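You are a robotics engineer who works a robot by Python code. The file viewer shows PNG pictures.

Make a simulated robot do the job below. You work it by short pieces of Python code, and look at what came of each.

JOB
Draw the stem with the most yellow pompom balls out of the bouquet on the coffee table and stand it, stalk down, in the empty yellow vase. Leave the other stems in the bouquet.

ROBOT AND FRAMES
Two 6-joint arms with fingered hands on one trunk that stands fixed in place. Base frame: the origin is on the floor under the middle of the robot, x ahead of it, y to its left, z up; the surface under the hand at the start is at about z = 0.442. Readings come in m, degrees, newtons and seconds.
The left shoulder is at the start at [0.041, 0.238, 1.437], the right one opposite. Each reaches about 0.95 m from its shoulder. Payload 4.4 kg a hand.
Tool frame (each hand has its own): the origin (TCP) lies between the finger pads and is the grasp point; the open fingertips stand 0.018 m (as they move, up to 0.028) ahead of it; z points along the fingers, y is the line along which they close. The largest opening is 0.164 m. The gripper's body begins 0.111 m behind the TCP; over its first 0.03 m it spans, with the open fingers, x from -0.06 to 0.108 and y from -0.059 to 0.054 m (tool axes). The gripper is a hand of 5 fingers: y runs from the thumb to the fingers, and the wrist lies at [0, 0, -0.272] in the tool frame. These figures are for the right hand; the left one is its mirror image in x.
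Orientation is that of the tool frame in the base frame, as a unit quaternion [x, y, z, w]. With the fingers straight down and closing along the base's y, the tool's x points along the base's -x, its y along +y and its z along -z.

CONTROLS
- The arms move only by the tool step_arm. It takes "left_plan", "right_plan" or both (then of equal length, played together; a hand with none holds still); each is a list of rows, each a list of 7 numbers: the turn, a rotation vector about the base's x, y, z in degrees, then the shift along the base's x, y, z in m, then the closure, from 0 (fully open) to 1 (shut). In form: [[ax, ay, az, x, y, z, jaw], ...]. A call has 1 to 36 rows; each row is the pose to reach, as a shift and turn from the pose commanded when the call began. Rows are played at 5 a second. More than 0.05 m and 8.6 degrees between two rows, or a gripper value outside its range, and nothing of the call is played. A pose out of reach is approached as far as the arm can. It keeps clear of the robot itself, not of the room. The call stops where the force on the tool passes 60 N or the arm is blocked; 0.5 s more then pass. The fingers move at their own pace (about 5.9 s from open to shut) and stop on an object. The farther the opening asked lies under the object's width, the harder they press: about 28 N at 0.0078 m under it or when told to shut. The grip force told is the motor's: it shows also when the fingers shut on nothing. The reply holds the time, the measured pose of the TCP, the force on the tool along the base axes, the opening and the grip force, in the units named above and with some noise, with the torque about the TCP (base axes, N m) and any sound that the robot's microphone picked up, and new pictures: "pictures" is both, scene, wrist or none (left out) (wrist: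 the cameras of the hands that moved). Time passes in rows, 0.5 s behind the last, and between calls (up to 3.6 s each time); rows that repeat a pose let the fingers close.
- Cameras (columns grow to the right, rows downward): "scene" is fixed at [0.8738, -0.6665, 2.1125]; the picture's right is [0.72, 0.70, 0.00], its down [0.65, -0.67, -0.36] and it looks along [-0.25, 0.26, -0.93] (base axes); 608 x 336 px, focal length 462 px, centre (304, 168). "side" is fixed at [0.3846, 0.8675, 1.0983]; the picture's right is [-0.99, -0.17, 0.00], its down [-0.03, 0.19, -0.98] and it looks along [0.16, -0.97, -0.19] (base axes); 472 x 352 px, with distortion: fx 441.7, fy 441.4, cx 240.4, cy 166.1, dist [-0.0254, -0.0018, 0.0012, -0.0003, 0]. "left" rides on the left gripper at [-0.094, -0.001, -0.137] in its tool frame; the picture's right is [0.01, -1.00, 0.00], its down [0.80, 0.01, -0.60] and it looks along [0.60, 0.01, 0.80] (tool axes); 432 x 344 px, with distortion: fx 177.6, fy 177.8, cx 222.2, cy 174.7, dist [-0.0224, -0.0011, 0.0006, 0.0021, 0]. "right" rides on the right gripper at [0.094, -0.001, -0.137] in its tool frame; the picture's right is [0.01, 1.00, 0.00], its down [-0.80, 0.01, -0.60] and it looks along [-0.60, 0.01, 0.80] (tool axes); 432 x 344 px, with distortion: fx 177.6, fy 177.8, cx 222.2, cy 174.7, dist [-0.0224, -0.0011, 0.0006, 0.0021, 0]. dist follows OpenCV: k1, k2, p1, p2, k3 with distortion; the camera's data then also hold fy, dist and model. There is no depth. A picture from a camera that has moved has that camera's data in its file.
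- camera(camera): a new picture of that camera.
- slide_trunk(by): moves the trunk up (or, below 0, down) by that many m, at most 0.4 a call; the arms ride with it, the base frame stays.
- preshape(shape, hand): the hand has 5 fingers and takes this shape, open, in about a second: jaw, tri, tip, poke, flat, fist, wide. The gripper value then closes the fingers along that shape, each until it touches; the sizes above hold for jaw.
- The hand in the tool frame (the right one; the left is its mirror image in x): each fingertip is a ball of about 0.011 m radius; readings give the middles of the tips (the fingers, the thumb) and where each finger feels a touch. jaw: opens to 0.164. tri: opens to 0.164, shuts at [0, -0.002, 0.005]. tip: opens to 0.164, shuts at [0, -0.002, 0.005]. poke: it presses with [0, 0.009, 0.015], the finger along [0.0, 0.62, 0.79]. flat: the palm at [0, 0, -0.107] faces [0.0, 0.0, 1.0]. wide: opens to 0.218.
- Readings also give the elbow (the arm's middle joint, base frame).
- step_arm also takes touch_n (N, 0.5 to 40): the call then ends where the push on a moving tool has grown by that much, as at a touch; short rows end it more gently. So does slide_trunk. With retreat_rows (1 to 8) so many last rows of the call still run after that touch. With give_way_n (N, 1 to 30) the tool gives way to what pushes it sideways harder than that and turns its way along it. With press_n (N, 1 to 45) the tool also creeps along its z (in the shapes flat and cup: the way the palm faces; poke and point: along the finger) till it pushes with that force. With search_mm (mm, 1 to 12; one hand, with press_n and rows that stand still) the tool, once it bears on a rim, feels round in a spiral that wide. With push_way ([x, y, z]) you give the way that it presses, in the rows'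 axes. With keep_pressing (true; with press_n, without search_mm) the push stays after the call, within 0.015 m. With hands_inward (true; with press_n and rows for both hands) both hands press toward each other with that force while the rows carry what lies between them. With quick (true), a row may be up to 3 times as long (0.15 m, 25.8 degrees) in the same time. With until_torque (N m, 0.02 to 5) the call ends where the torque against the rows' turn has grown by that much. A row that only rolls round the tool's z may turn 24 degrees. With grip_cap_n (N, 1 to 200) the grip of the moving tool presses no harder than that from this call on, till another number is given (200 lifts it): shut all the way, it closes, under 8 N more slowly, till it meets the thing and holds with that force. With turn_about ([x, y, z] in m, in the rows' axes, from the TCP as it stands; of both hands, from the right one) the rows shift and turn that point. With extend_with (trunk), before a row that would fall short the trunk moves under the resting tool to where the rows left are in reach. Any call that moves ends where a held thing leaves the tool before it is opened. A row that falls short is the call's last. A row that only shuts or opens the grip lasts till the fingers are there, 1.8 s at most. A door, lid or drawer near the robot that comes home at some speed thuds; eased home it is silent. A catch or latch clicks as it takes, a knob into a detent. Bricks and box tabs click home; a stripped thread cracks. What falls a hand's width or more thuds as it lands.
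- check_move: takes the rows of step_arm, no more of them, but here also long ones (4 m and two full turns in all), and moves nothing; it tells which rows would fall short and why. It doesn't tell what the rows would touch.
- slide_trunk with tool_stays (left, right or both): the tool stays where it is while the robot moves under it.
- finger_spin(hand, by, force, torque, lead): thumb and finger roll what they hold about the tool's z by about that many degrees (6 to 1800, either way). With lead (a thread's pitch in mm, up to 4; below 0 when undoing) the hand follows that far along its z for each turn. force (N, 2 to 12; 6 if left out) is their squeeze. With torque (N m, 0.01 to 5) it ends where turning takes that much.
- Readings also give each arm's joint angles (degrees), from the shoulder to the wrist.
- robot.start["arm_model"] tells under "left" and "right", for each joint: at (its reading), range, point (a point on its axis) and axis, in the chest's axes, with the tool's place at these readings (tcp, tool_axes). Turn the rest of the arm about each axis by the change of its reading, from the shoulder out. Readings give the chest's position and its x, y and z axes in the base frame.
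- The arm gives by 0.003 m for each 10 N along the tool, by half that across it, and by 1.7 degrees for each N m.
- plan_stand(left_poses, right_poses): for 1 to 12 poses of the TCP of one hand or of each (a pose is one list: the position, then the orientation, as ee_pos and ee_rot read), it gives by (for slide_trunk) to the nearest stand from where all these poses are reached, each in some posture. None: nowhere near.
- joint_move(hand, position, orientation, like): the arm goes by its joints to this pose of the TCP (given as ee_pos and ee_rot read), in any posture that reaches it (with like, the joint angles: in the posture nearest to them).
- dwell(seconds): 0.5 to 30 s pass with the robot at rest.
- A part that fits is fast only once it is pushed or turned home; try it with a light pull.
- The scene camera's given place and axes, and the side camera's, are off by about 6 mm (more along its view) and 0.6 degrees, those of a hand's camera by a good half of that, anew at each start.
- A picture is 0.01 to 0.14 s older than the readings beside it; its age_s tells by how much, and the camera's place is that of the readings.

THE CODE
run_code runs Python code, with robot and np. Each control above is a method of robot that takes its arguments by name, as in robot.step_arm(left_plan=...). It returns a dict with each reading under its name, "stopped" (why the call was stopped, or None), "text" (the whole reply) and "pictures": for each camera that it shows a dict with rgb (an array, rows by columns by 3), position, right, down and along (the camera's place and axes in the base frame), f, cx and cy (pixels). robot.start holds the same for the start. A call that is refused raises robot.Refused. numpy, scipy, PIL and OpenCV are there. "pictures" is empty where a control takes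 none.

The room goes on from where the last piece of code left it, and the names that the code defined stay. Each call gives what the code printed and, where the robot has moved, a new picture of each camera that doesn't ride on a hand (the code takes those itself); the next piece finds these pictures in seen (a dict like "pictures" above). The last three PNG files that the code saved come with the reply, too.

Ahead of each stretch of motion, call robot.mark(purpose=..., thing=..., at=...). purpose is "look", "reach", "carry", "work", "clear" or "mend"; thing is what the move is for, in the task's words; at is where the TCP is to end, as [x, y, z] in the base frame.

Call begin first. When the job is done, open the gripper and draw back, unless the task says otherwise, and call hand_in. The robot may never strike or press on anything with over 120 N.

Request:
begin()

```text
The code runs in /workdir/runs/start0.
time: 0.0
left_ee_pos: [0.6184, -0.0529, 1.122]
left_ee_rot: [-0.01, 1.0, 0.005, -0.001]
left_contact_force: [0.2, -0.2, -0.3]
left_wrist_torque: [0.0, -0.03, -0.03]
left_grip_width: 0.1641
left_finger_force: 0.0
left_shape: jaw
left_fingertips: [[-0.0429, 0.0934, 0.0065], [-0.0142, 0.0932, 0.0081], [0.0139, 0.0926, 0.0065], [0.0429, 0.0928, 0.0071], [-0.0003, -0.0967, 0.0033]]
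left_joint angles: [76.7, -12.5, 0.0, 32.5, 7.4, -103.6, 122.0]
left_elbow: [0.3479, 0.0832, 1.3485]
right_ee_pos: [0.372, -0.4798, 1.1706]
right_ee_rot: [0.0, 1.0, 0.0, 0.0]
right_contact_force: [0.4, 0.4, -0.1]
right_wrist_torque: [-0.01, 0.02, 0.0]
right_grip_width: 0.1638
right_finger_force: 0.0
right_shape: jaw
right_fingertips: [[0.0429, 0.0935, 0.0067], [0.014, 0.0928, 0.0058], [-0.014, 0.0932, 0.0073], [-0.043, 0.093, 0.0067], [-0.0001, -0.0958, 0.0044]]
right_joint angles: [6.2, 83.6, 0.0, 109.2, 87.0, -97.6, -68.8]
right_elbow: [0.068, -0.5919, 1.3888]
trunk travel left (down, up): [-0.675, 0.067]
chest position: [-0.0102, 0.0241, 1.4238]
chest axes: [[1.0, 0.0001, 0.0054], [0.0, 0.9998, -0.0173], [-0.0054, 0.0173, 0.9998]]
at 0 s; pictures: scene, side
```

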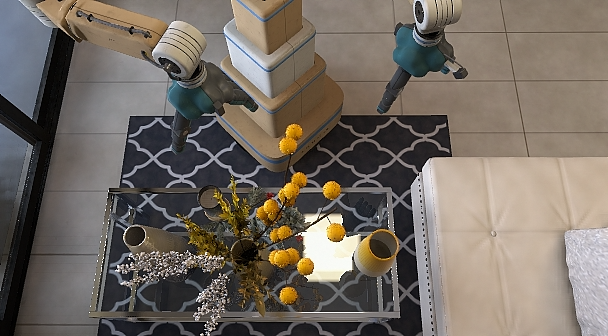

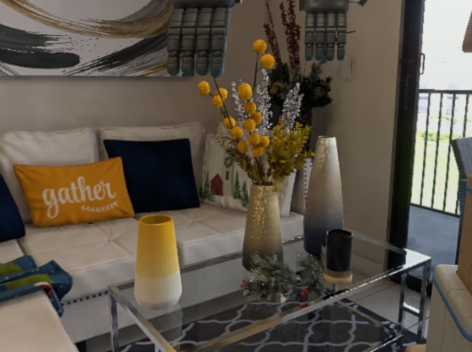

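```python
from PIL import Image
import cv2
print(robot.start.keys())
P={}
for c in ['scene','side','left','right']:
    r=robot.camera(camera=c)
    p=r['pictures'][c]; P[c]=p
    print(c,{k:(v if k!='rgb' else v.shape) for k,v in p.items()})
def save(p,name,box=None,s=3):
    im=Image.fromarray(p['rgb'] if isinstance(p,dict) else p)
    if box: im=im.crop(box)
    im=im.resize((im.width*s,im.height*s),Image.BICUBIC); im.save(name)
save(P['scene'],'a.png',(100,110,420,336),4)
save(P['side'],'b.png',(120,20,370,320),4)
save(P['left'],'c.png',None,3)
print(robot.start['arm_model'])
```

```text
dict_keys(['stopped', 'text', 'time', 'left_ee_pos', 'left_ee_rot', 'left_contact_force', 'left_wrist_torque', 'left_grip_width', 'left_finger_force', 'left_shape', 'left_fingertips', 'left_joint angles', 'left_elbow', 'right_ee_pos', 'right_ee_rot', 'right_contact_force', 'right_wrist_torque', 'right_grip_width', 'right_finger_force', 'right_shape', 'right_fingertips', 'right_joint angles', 'right_elbow', 'trunk travel left (down, up)', 'chest position', 'chest axes', 'pictures', 'arm_model'])
scene {'position': array([ 0.8738, -0.6665,  2.1125]), 'right': array([0.7167, 0.6974, 0.    ]), 'down': array([ 0.6516, -0.6697, -0.3562]), 'along': array([-0.2484,  0.2553, -0.9344]), 'f': 461.6, 'cx': 304.0, 'cy': 168.0, 'age_s': 0.049, 'rgb': (336, 608, 3)}
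side {'position': array([0.3846, 0.8675, 1.0983]), 'right': array([-0.9863, -0.1652,  0.    ]), 'down': array([-0.0314,  0.1872, -0.9818]), 'along': array([ 0.1622, -0.9683, -0.1898]), 'f': 441.7, 'cx': 240.4, 'cy': 166.1, 'fy': 441.4, 'dist': array([-0.0254, -0.0018,  0.0012, -0.0003,  0.    ]), 'model': 'radial', 'age_s': 0.021, 'rgb': (352, 472, 3)}
left {'position': array([ 0.7139, -0.0542,  1.2608]), 'right': array([ 0.0083, -0.9999, -0.0125]), 'down': array([-0.8013, -0.0141,  0.5981]), 'along': array([-0.5982,  0.0051, -0.8013]), 'f': 177.6, 'cx': 222.2, 'cy': 174.7, 'fy': 177.8, 'dist': array([-0.0224, -0.0011,  0.0006,  0.0021,  0.    ]), 'model': 'radial', 'age_s': 0.04, 'rgb': (344, 432, 3)}
right {'position': array([ 0.2768, -0.481 ,  1.3062]), 'right': array([-0.0126,  0.9999, -0.0014]), 'down': array([0.7999, 0.0109, 0.6001]), 'along': array([ 0.6001,  0.0064, -0.7999]), 'f': 177.6, 'cx': 222.2, 'cy': 174.7, 'fy': 177.8, 'dist': array([-0.0224, -0.0011,  0.0006,  0.0021,  0.    ]), 'model': 'radial', 'age_s': 0.034, 'rgb': (344, 432, 3)}
{'left': {'at': [76.69, -12.5, 0.01, 32.52, 7.38, -103.56, 121.97], 'range': [[-66.0, 170.0], [-23.0, 147.0], [0.0, 0.0], [2.0, 144.0], [-164.0, 164.0], [-115.0, 115.0], [-172.0, 172.0]], 'point': [[0.0292, 0.1457, 0.001], [0.05, 0.2126, 0.0176], [0.1395, 0.1693, -0.0195], [0.3555, 0.0589, -0.0776], [0.4508, 0.0071, -0.0864], [0.6368, -0.1056, -0.0418], [0.6362, -0.103, -0.0967]], 'axis': [[-0.002, -0.9501, -0.312], [0.2361, -0.3037, 0.9231], [0.0, 0.0, 0.0], [-0.483, -0.861, -0.1597], [-0.8379, 0.5074, -0.2011], [-0.5116, -0.8585, -0.0343], [0.0117, -0.0469, 0.9988]], 'slides': [False, False, False, False, False, False, False], 'tcp': [0.6336, -0.0928, -0.3135], 'tool_axes': [[-0.9997, -0.0213, 0.0107], [-0.0208, 0.9987, 0.0471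], [-0.0117, 0.0469, -0.9988]]}, 'right': {'at': [6.18, 83.64, 0.0, 109.17, 86.98, -97.64, -68.82], 'range': [[-66.0, 170.0], [-23.0, 147.0], [0.0, 0.0], [2.0, 144.0], [-164.0, 164.0], [-115.0, 115.0], [-172.0, 172.0]], 'point': [[0.0292, -0.1951, -0.0049], [0.0315, -0.267, -0.0061], [0.036, -0.3721, -0.0195], [0.0771, -0.6165, -0.0477], [0.1851, -0.6081, -0.0365], [0.3906, -0.5296, -0.007], [0.3899, -0.5278, -0.0619]], 'axis': [[0.0018, -0.9603, 0.2789], [-0.9948, -0.0301, -0.097], [0.0, 0.0, 0.0], [-0.0923, -0.1295, 0.9873], [0.9258, 0.3538, 0.133], [0.3612, -0.9318, -0.0351], [-0.0125, 0.0327, -0.9994]], 'slides': [False, False, False, False, False, False, False], 'tcp': [0.3872, -0.5207, -0.2788], 'tool_axes': [[-0.9999, -0.0003, 0.0125], [0.0001, 0.9995, 0.0327], [-0.0125, 0.0327, -0.9994]]}}
at 0 s; pictures: a.png, b.png, c.png
```

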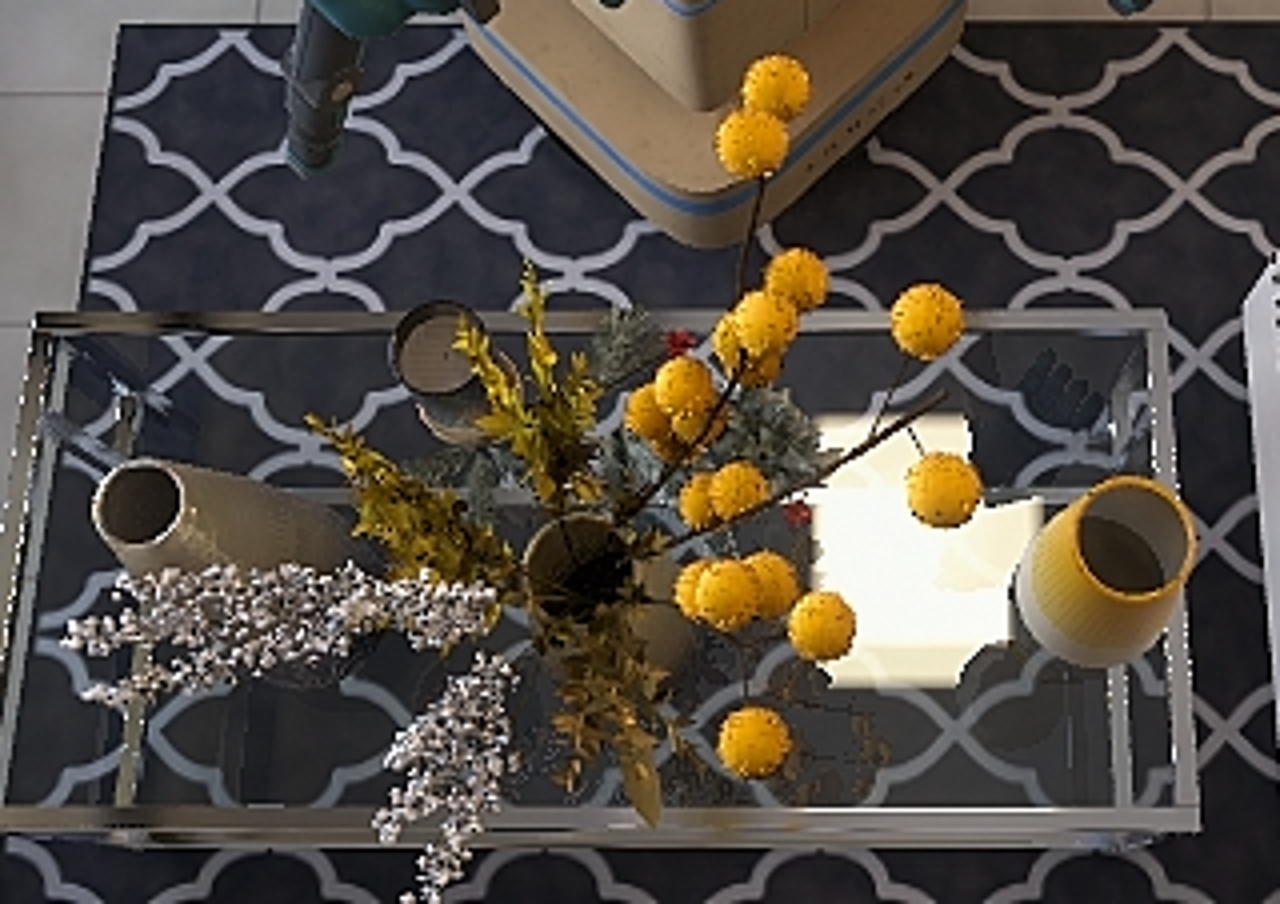

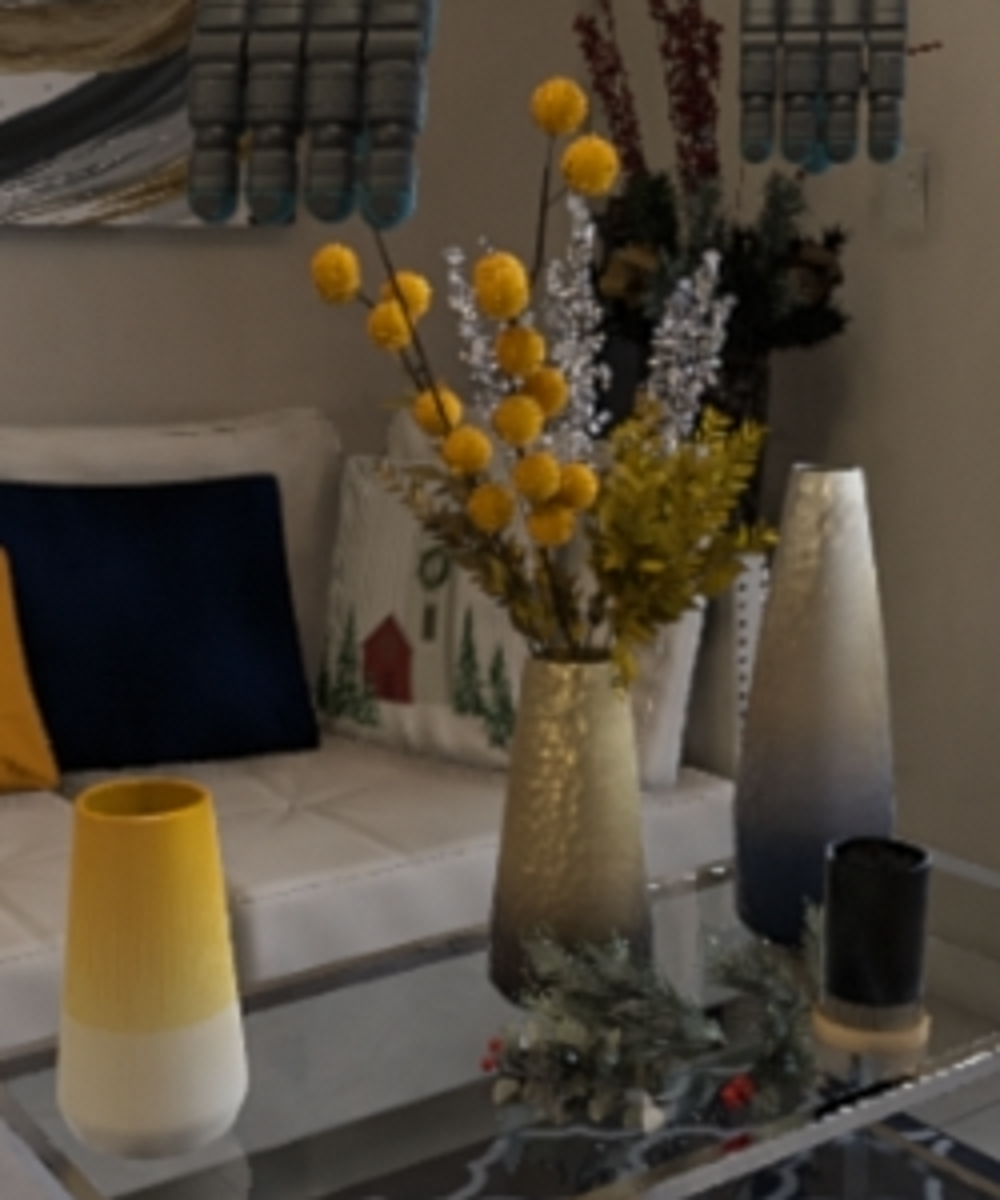

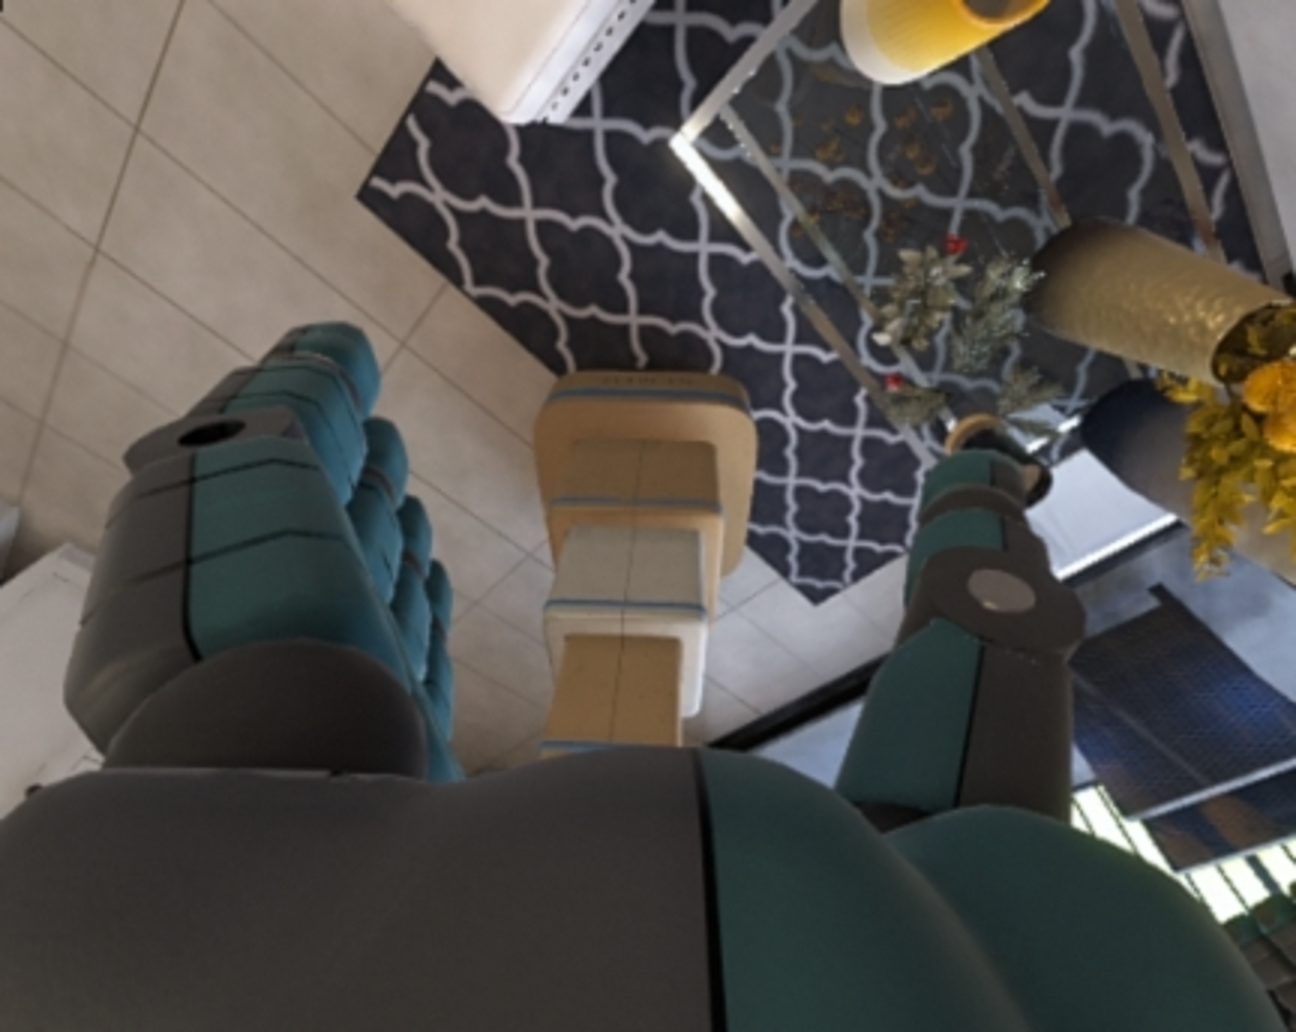

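```python
def avg(c,n=8):
    ps=[robot.camera(camera=c)['pictures'][c] for i in range(n)]
    p=dict(ps[-1]); p['rgbf']=np.mean([q['rgb'].astype(float) for q in ps],0); p['rgb']=p['rgbf'].round().astype(np.uint8)
    for k in ['position','right','down','along']: p[k]=np.mean([q[k] for q in ps],0)
    return p
for c in ['scene','side','left','right']: P[c]=avg(c,12)
def save(p,name,box=None,s=3,g=1.0):
    a=p['rgb'] if isinstance(p,dict) else p
    if isinstance(p,dict) and 'rgbf' in p: a=p['rgbf']
    a=(255*(a/255.)**g).clip(0,255).astype(np.uint8)
    im=Image.fromarray(a)
    if box: im=im.crop(box)
    im=im.resize((im.width*s,im.height*s),Image.LANCZOS); im.save(name)
save(P['scene'],'a.png',(220,115,360,315),7,0.7)
save(P['side'],'b.png',(185,25,315,200),8,0.7)
save(P['right'],'c.png',None,3,0.8)
print(robot.camera(camera='scene')['time'] if 'time' in robot.camera(camera='scene') else None)
```

```text
None
at 0 s; pictures: a.png, b.png, c.png
```

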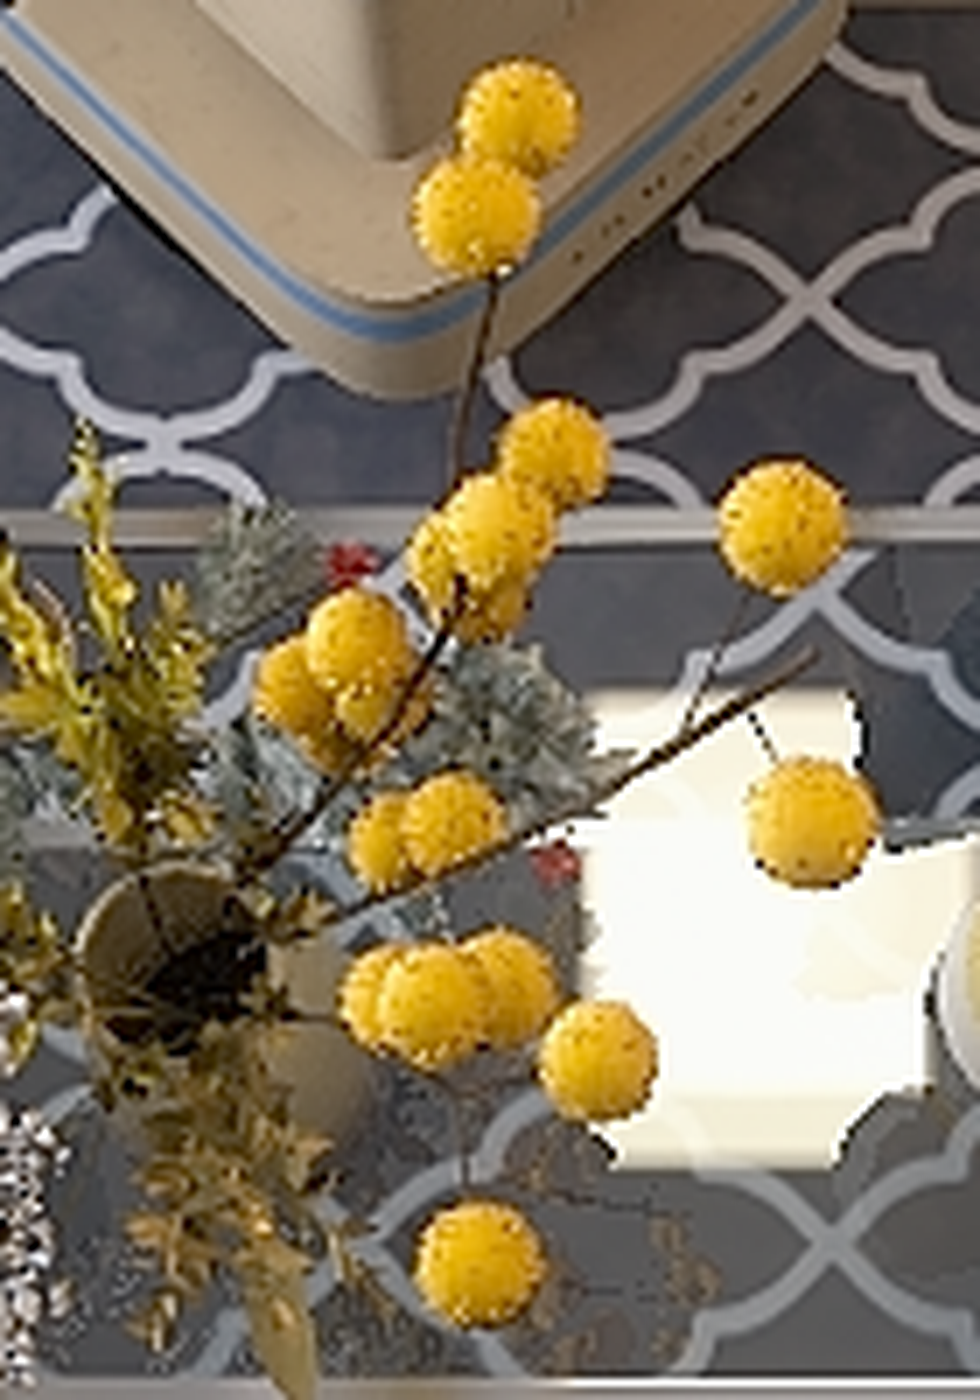

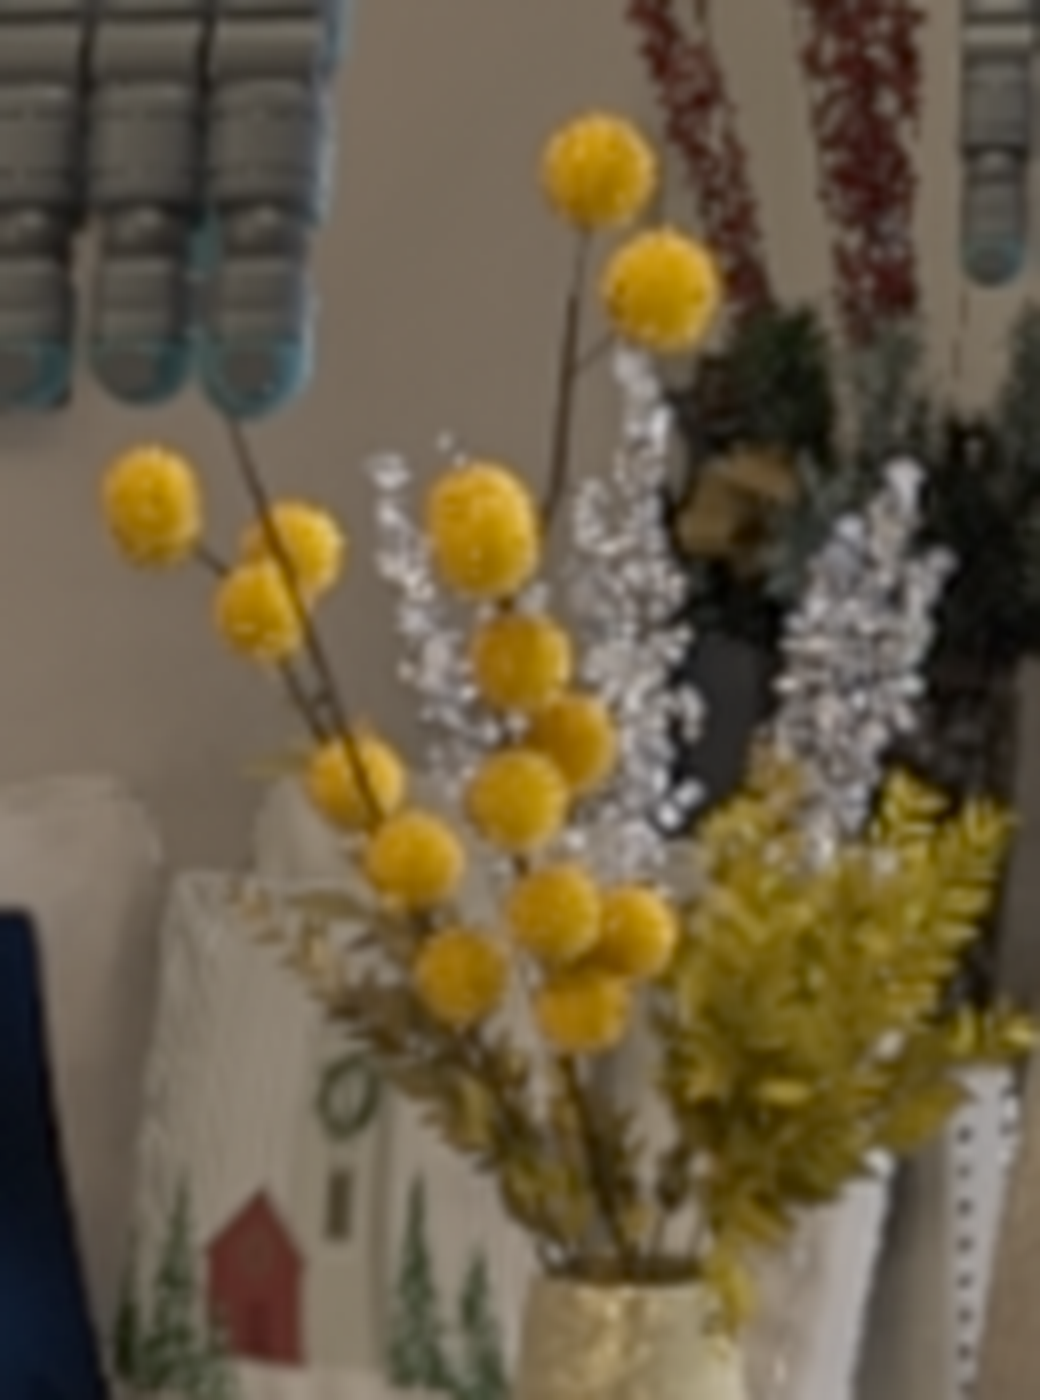

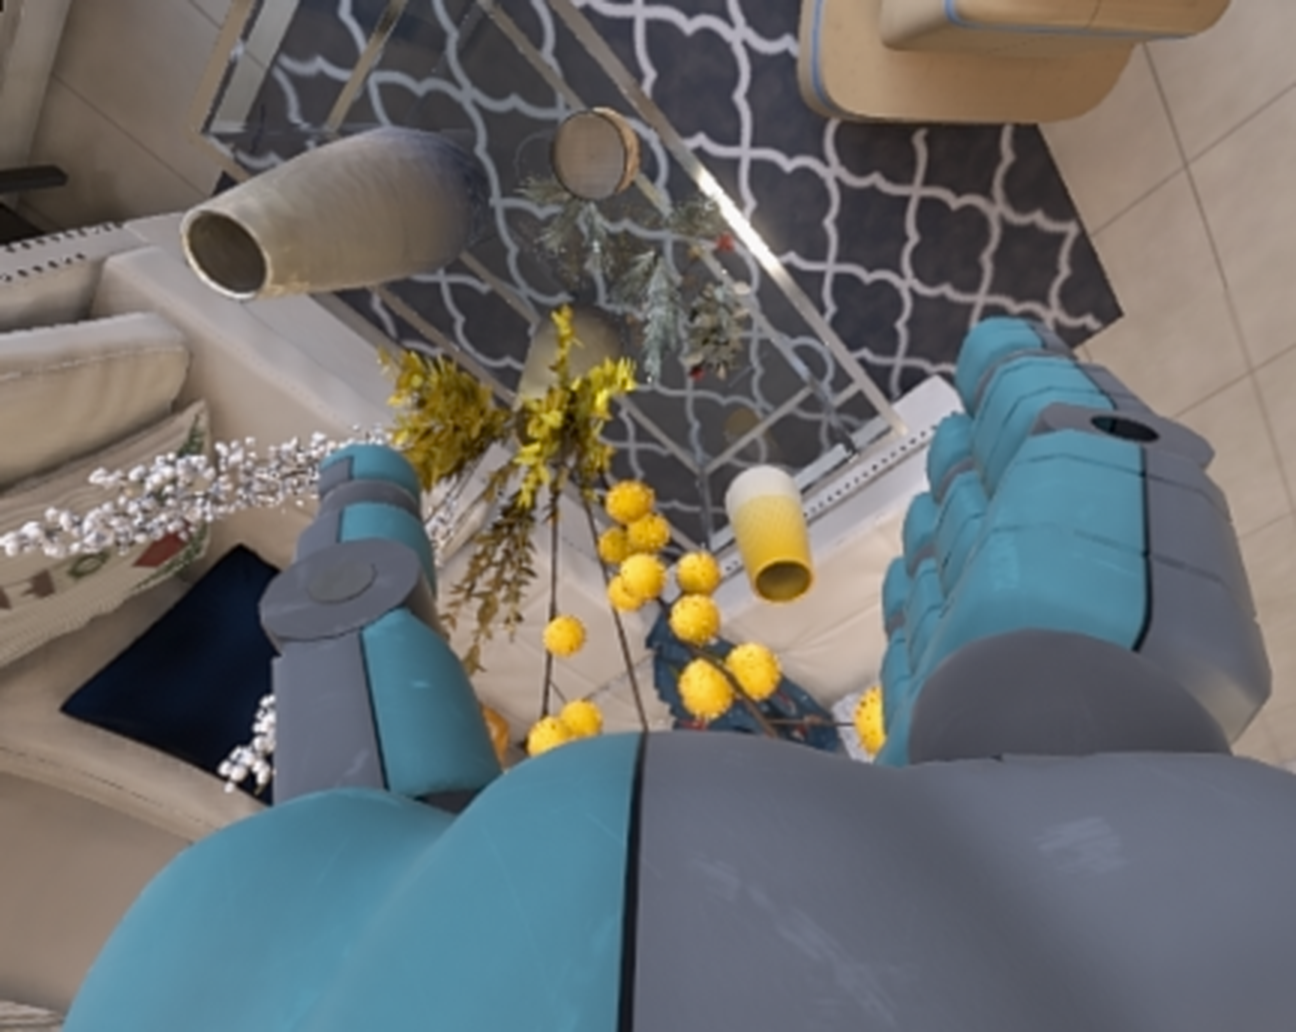

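```python
from scipy.spatial.transform import Rotation as Rot
from scipy.optimize import least_squares
def Kd(p):
    return np.array([[p['f'],0,p['cx']],[0,p.get('fy',p['f']),p['cy']],[0,0,1.]]), np.array(p.get('dist',np.zeros(5)),float)
def ray(p,uv):
    K,d=Kd(p)
    n=cv2.undistortPoints(np.array([[uv]],float),K,d)[0,0]
    v=n[0]*p['right']+n[1]*p['down']+p['along']
    return p['position'],v/np.linalg.norm(v)
def proj(p,X):
    X=np.atleast_2d(X).astype(float)-p['position']
    c=np.stack([X@p['right'],X@p['down'],X@p['along']],1)
    K,d=Kd(p)
    return cv2.projectPoints(c,np.zeros(3),np.zeros(3),K,d)[0][:,0]
def tri(obs):
    A=np.zeros((3,3));b=np.zeros(3);rs=[]
    for p,uv in obs:
        o,v=ray(p,uv);M=np.eye(3)-np.outer(v,v);A+=M;b+=M@o;rs.append((o,M))
    X=np.linalg.solve(A,b)
    return X,[np.linalg.norm(M@(X-o)) for o,M in rs]
def un(pt,org,s): return (org[0]+pt[0]/s-0.5,org[1]+pt[1]/s-0.5)
S=[un(p,(220,115),7) for p in [(519,118),(477,213),(555,453),(497,527),(458,562),(480,592),(357,638),(303,685),(385,700),(345,725),(783,527),(812,822),(453,820),(398,840),(432,1005),(395,998),(500,985),(597,1060),(478,1263)]]
D=[un(p,(185,25),8) for p in [(598,170),(660,289),(482,515),(484,545),(521,661),(568,738),(517,799),(555,912),(630,932),(583,1005),(151,495),(153,522),(296,548),(262,611),(357,781),(414,859),(461,974)]]
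Rr=[un(p,(0,0),3) for p in [(629,501),(648,532),(615,546),(642,575),(626,593),(698,572),(695,618),(752,671),(707,688),(890,720),(564,635),(580,720),(550,738)]]
np.set_printoptions(precision=4,suppress=True,linewidth=160)
for i,s in enumerate(S):
    for j,d in enumerate(D):
        X,e=tri([(P['scene'],s),(P['side'],d)])
        if e[0]<0.012:
            u=proj(P['right'],X)[0]; dd=np.linalg.norm(np.array(Rr)-u,axis=1)
            print('s',i+1,'d',j+1,X,round(e[0],4),'r',dd.argmin()+1,(np.array(Rr)[dd.argmin()]-u).round(1),(u*3).round())
```

```text
s 1 d 1 [ 0.5456 -0.3688  1.1912] 0.0064 r 10 [ -1.7 -37.3] [894. 830.]
s 1 d 2 [ 0.5265 -0.3552  1.1494] 0.0106 r 10 [-4.8 -3.7] [903. 730.]
s 2 d 1 [ 0.5544 -0.4016  1.1924] 0.0113 r 10 [ 21.9 -40.9] [823. 841.]
s 3 d 3 [ 0.5973 -0.4129  1.0733] 0.0111 r 8 [-2.2 -6.5] [757. 689.]
s 3 d 4 [ 0.5954 -0.4103  1.0627] 0.0103 r 8 [-2.8 -1.9] [759. 675.]
s 3 d 7 [ 0.5762 -0.3881  0.9737] 0.0068 r 6 [-25.7  -0.9] [774. 573.]
s 3 d 8 [ 0.5634 -0.3786  0.9338] 0.0094 r 6 [-27.5  12.9] [779. 532.]
s 3 d 10 [ 0.5536 -0.3707  0.9011] 0.0109 r 6 [-28.9  22.9] [783. 502.]
s 3 d 17 [ 0.5779 -0.3719  0.9158] 0.0094 r 6 [-28.1  12.7] [781. 532.]
s 4 d 3 [ 0.6021 -0.4455  1.0727] 0.0107 r 9 [-1.8 -1.8] [711. 692.]
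s 4 d 4 [ 0.6001 -0.4431  1.0619] 0.01 r 9 [-2.6  2.9] [713. 678.]
s 4 d 7 [ 0.5809 -0.4232  0.9704] 0.0063 r 6 [-11.5  -1.2] [731. 574.]
s 4 d 8 [ 0.5679 -0.4146  0.9292] 0.0089 r 6 [-13.6  12.7] [737. 532.]
s 4 d 10 [ 0.5579 -0.4076  0.8955] 0.0105 r 6 [-15.2  22.9] [742. 502.]
s 4 d 17 [ 0.5828 -0.4081  0.9106] 0.0104 r 6 [-14.7  12.6] [741. 533.]
s 5 d 3 [ 0.6031 -0.4633  1.0728] 0.009 r 9 [ 6.5 -2.1] [686. 693.]
s 5 d 4 [ 0.6012 -0.461   1.0618] 0.0082 r 9 [5.6 2.7] [689. 678.]
s 5 d 5 [ 0.588  -0.4528  1.0185] 0.0105 r 7 [-1.6 -1.8] [698. 622.]
s 5 d 7 [ 0.5818 -0.4424  0.969 ] 0.0043 r 6 [-3.9 -1. ] [708. 574.]
s 5 d 8 [ 0.5686 -0.4344  0.927 ] 0.0069 r 6 [-6.2 13.1] [715. 531.]
s 5 d 10 [ 0.5584 -0.4278  0.8927] 0.0084 r 6 [-7.9 23.4] [720. 500.]
s 6 d 7 [ 0.5888 -0.4454  0.9673] 0.0109 r 6 [-2.5 -2.6] [704. 578.]
s 6 d 16 [ 0.6059 -0.4389  0.9492] 0.0103 r 6 [-4.2 -2.7] [709. 579.]
s 6 d 17 [ 0.5911 -0.4313  0.9061] 0.0058 r 6 [-6.2 11.3] [715. 536.]
s 7 d 3 [ 0.6039 -0.505   1.0733] 0.0031 r 12 [-16.5   8.4] [628. 693.]
s 7 d 4 [ 0.6019 -0.5031  1.062 ] 0.0022 r 12 [-17.6  13.3] [631. 679.]
s 7 d 5 [ 0.5883 -0.4964  1.0173] 0.0043 r 5 [-6.  -9.7] [643. 621.]
s 7 d 6 [ 0.5747 -0.4922  0.9867] 0.0099 r 4 [-2.8 -2.5] [649. 581.]
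s 7 d 7 [ 0.5819 -0.4876  0.9661] 0.0023 r 4 [-4.8  0.9] [655. 571.]
s 7 d 8 [ 0.5683 -0.4812  0.9225] 0.0001 r 2 [-5.5  1.1] [663. 527.]
s 7 d 10 [ 0.5577 -0.4758  0.8868] 0.0015 r 2 [-7.5 11.6] [669. 496.]
s 8 d 3 [ 0.6052 -0.5285  1.0734] 0.0007 r 12 [-5.7  8.1] [596. 694.]
s 8 d 4 [ 0.6032 -0.5269  1.0619] 0.0003 r 12 [-6.9 13.1] [599. 679.]
s 8 d 5 [ 0.5894 -0.5211  1.0164] 0.0017 r 5 [ 4.4 -9.6] [611. 620.]
s 8 d 6 [ 0.5756 -0.5176  0.9852] 0.0074 r 5 [2.2 3.7] [618. 580.]
s 8 d 7 [ 0.5829 -0.5133  0.9642] 0.0051 r 4 [5.1 1.2] [625. 570.]
s 8 d 8 [ 0.569  -0.5077  0.9197] 0.0028 r 2 [4.2 1.6] [634. 526.]
s 8 d 9 [ 0.5525 -0.5078  0.9091] 0.0108 r 1 [-2.1 -1.5] [634. 504.]
s 8 d 10 [ 0.5583 -0.503   0.8833] 0.0015 r 1 [-4.3  1.9] [640. 494.]
s 9 d 7 [ 0.5942 -0.4979  0.9626] 0.0086 r 4 [-0.9 -1.7] [643. 579.]
s 9 d 8 [ 0.5809 -0.4917  0.9186] 0.0115 r 2 [-1.7 -1.7] [651. 536.]
s 9 d 17 [ 0.5969 -0.4859  0.8987] 0.009 r 2 [-3.8 -1.8] [658. 536.]
s 10 d 3 [ 0.6148 -0.5293  1.0714] 0.0102 r 12 [-5.7  6.3] [596. 700.]
s 10 d 4 [ 0.6129 -0.5277  1.0598] 0.0094 r 12 [-6.9 11.2] [599. 685.]
s 10 d 5 [ 0.5995 -0.5219  1.0142] 0.0118 r 5 [  4.4 -11.8] [611. 627.]
s 10 d 7 [ 0.5934 -0.5141  0.9617] 0.0054 r 5 [-0.1  4.8] [625. 577.]
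s 10 d 8 [ 0.58   -0.5085  0.9171] 0.0082 r 2 [ 4.4 -1. ] [633. 533.]
s 10 d 10 [ 0.5696 -0.5039  0.8804] 0.0098 r 1 [-4.1 -0.8] [640. 502.]
s 11 d 11 [ 0.6923 -0.3782  1.0839] 0.008 r 8 [-12.6 -34.3] [788. 772.]
s 11 d 12 [ 0.6908 -0.3755  1.0744] 0.0083 r 8 [-13.1 -30.3] [790. 760.]
s 11 d 14 [ 0.6676 -0.3697  1.0413] 0.009 r 8 [-14.4 -13. ] [794. 708.]
s 13 d 13 [ 0.675  -0.5236  1.061 ] 0.0035 r 12 [-10.2  -4.8] [609. 733.]
s 13 d 15 [ 0.6529 -0.512   0.9691] 0.0009 r 5 [ -1.4 -12.8] [629. 630.]
s 13 d 16 [ 0.6381 -0.5091  0.9371] 0.0095 r 5 [-2.9 -0.9] [633. 594.]
s 14 d 13 [ 0.6726 -0.54    1.0616] 0.0093 r 12 [-3.4 -4.4] [589. 732.]
s 14 d 15 [ 0.6501 -0.5297  0.9686] 0.0054 r 5 [  5.  -11.9] [610. 627.]
s 14 d 16 [ 0.635  -0.5273  0.9361] 0.0032 r 5 [3.4 0.2] [614. 591.]
s 14 d 17 [ 0.6203 -0.5226  0.8895] 0.0085 r 3 [-2.8 -1.2] [622. 548.]
s 15 d 13 [ 0.6993 -0.5737  1.0577] 0.01 r 13 [-1.3 -2.8] [552. 745.]
s 15 d 14 [ 0.7041 -0.5698  1.0333] 0.0013 r 12 [ 5.5 -1.3] [562. 722.]
s 16 d 13 [ 0.6947 -0.5794  1.0583] 0.0044 r 13 [ 1.3 -2. ] [545. 742.]
s 16 d 14 [ 0.6995 -0.5756  1.0339] 0.0045 r 13 [-2.1  5.5] [555. 720.]
s 16 d 15 [ 0.6735 -0.5724  0.962 ] 0.0097 r 11 [-1.6 -1.5] [567. 638.]
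s 17 d 11 [ 0.7341 -0.552   1.082 ] 0.0103 r 13 [ -9.7 -19. ] [578. 794.]
s 17 d 12 [ 0.7328 -0.5507  1.0712] 0.0106 r 13 [-10.7 -14.7] [581. 781.]
s 17 d 14 [ 0.7079 -0.5509  1.0331] 0.0091 r 12 [-1.6 -2.2] [583. 725.]
s 18 d 11 [ 0.7537 -0.5517  1.0801] 0.0089 r 13 [-10.6 -22. ] [580. 802.]
s 18 d 12 [ 0.7527 -0.5504  1.0693] 0.0088 r 13 [-11.6 -17.7] [583. 790.]
s 19 d 11 [ 0.7711 -0.6219  1.0793] 0.0085 r 13 [ 14.6 -24.3] [505. 809.]
s 19 d 12 [ 0.7701 -0.6213  1.0679] 0.0084 r 13 [ 13.5 -20. ] [508. 796.]
at 0 s; pictures: none, as the robot has not moved
```

```python
save(P['side'],'a.png',(100,0,460,352),4,0.7)
save(P['scene'],'b.png',(80,50,480,336),4,0.7)
save(P['right'],'c.png',(160,110,310,260),8,0.9)
```

```text
at 0 s; pictures: a.png, b.png, c.png
```

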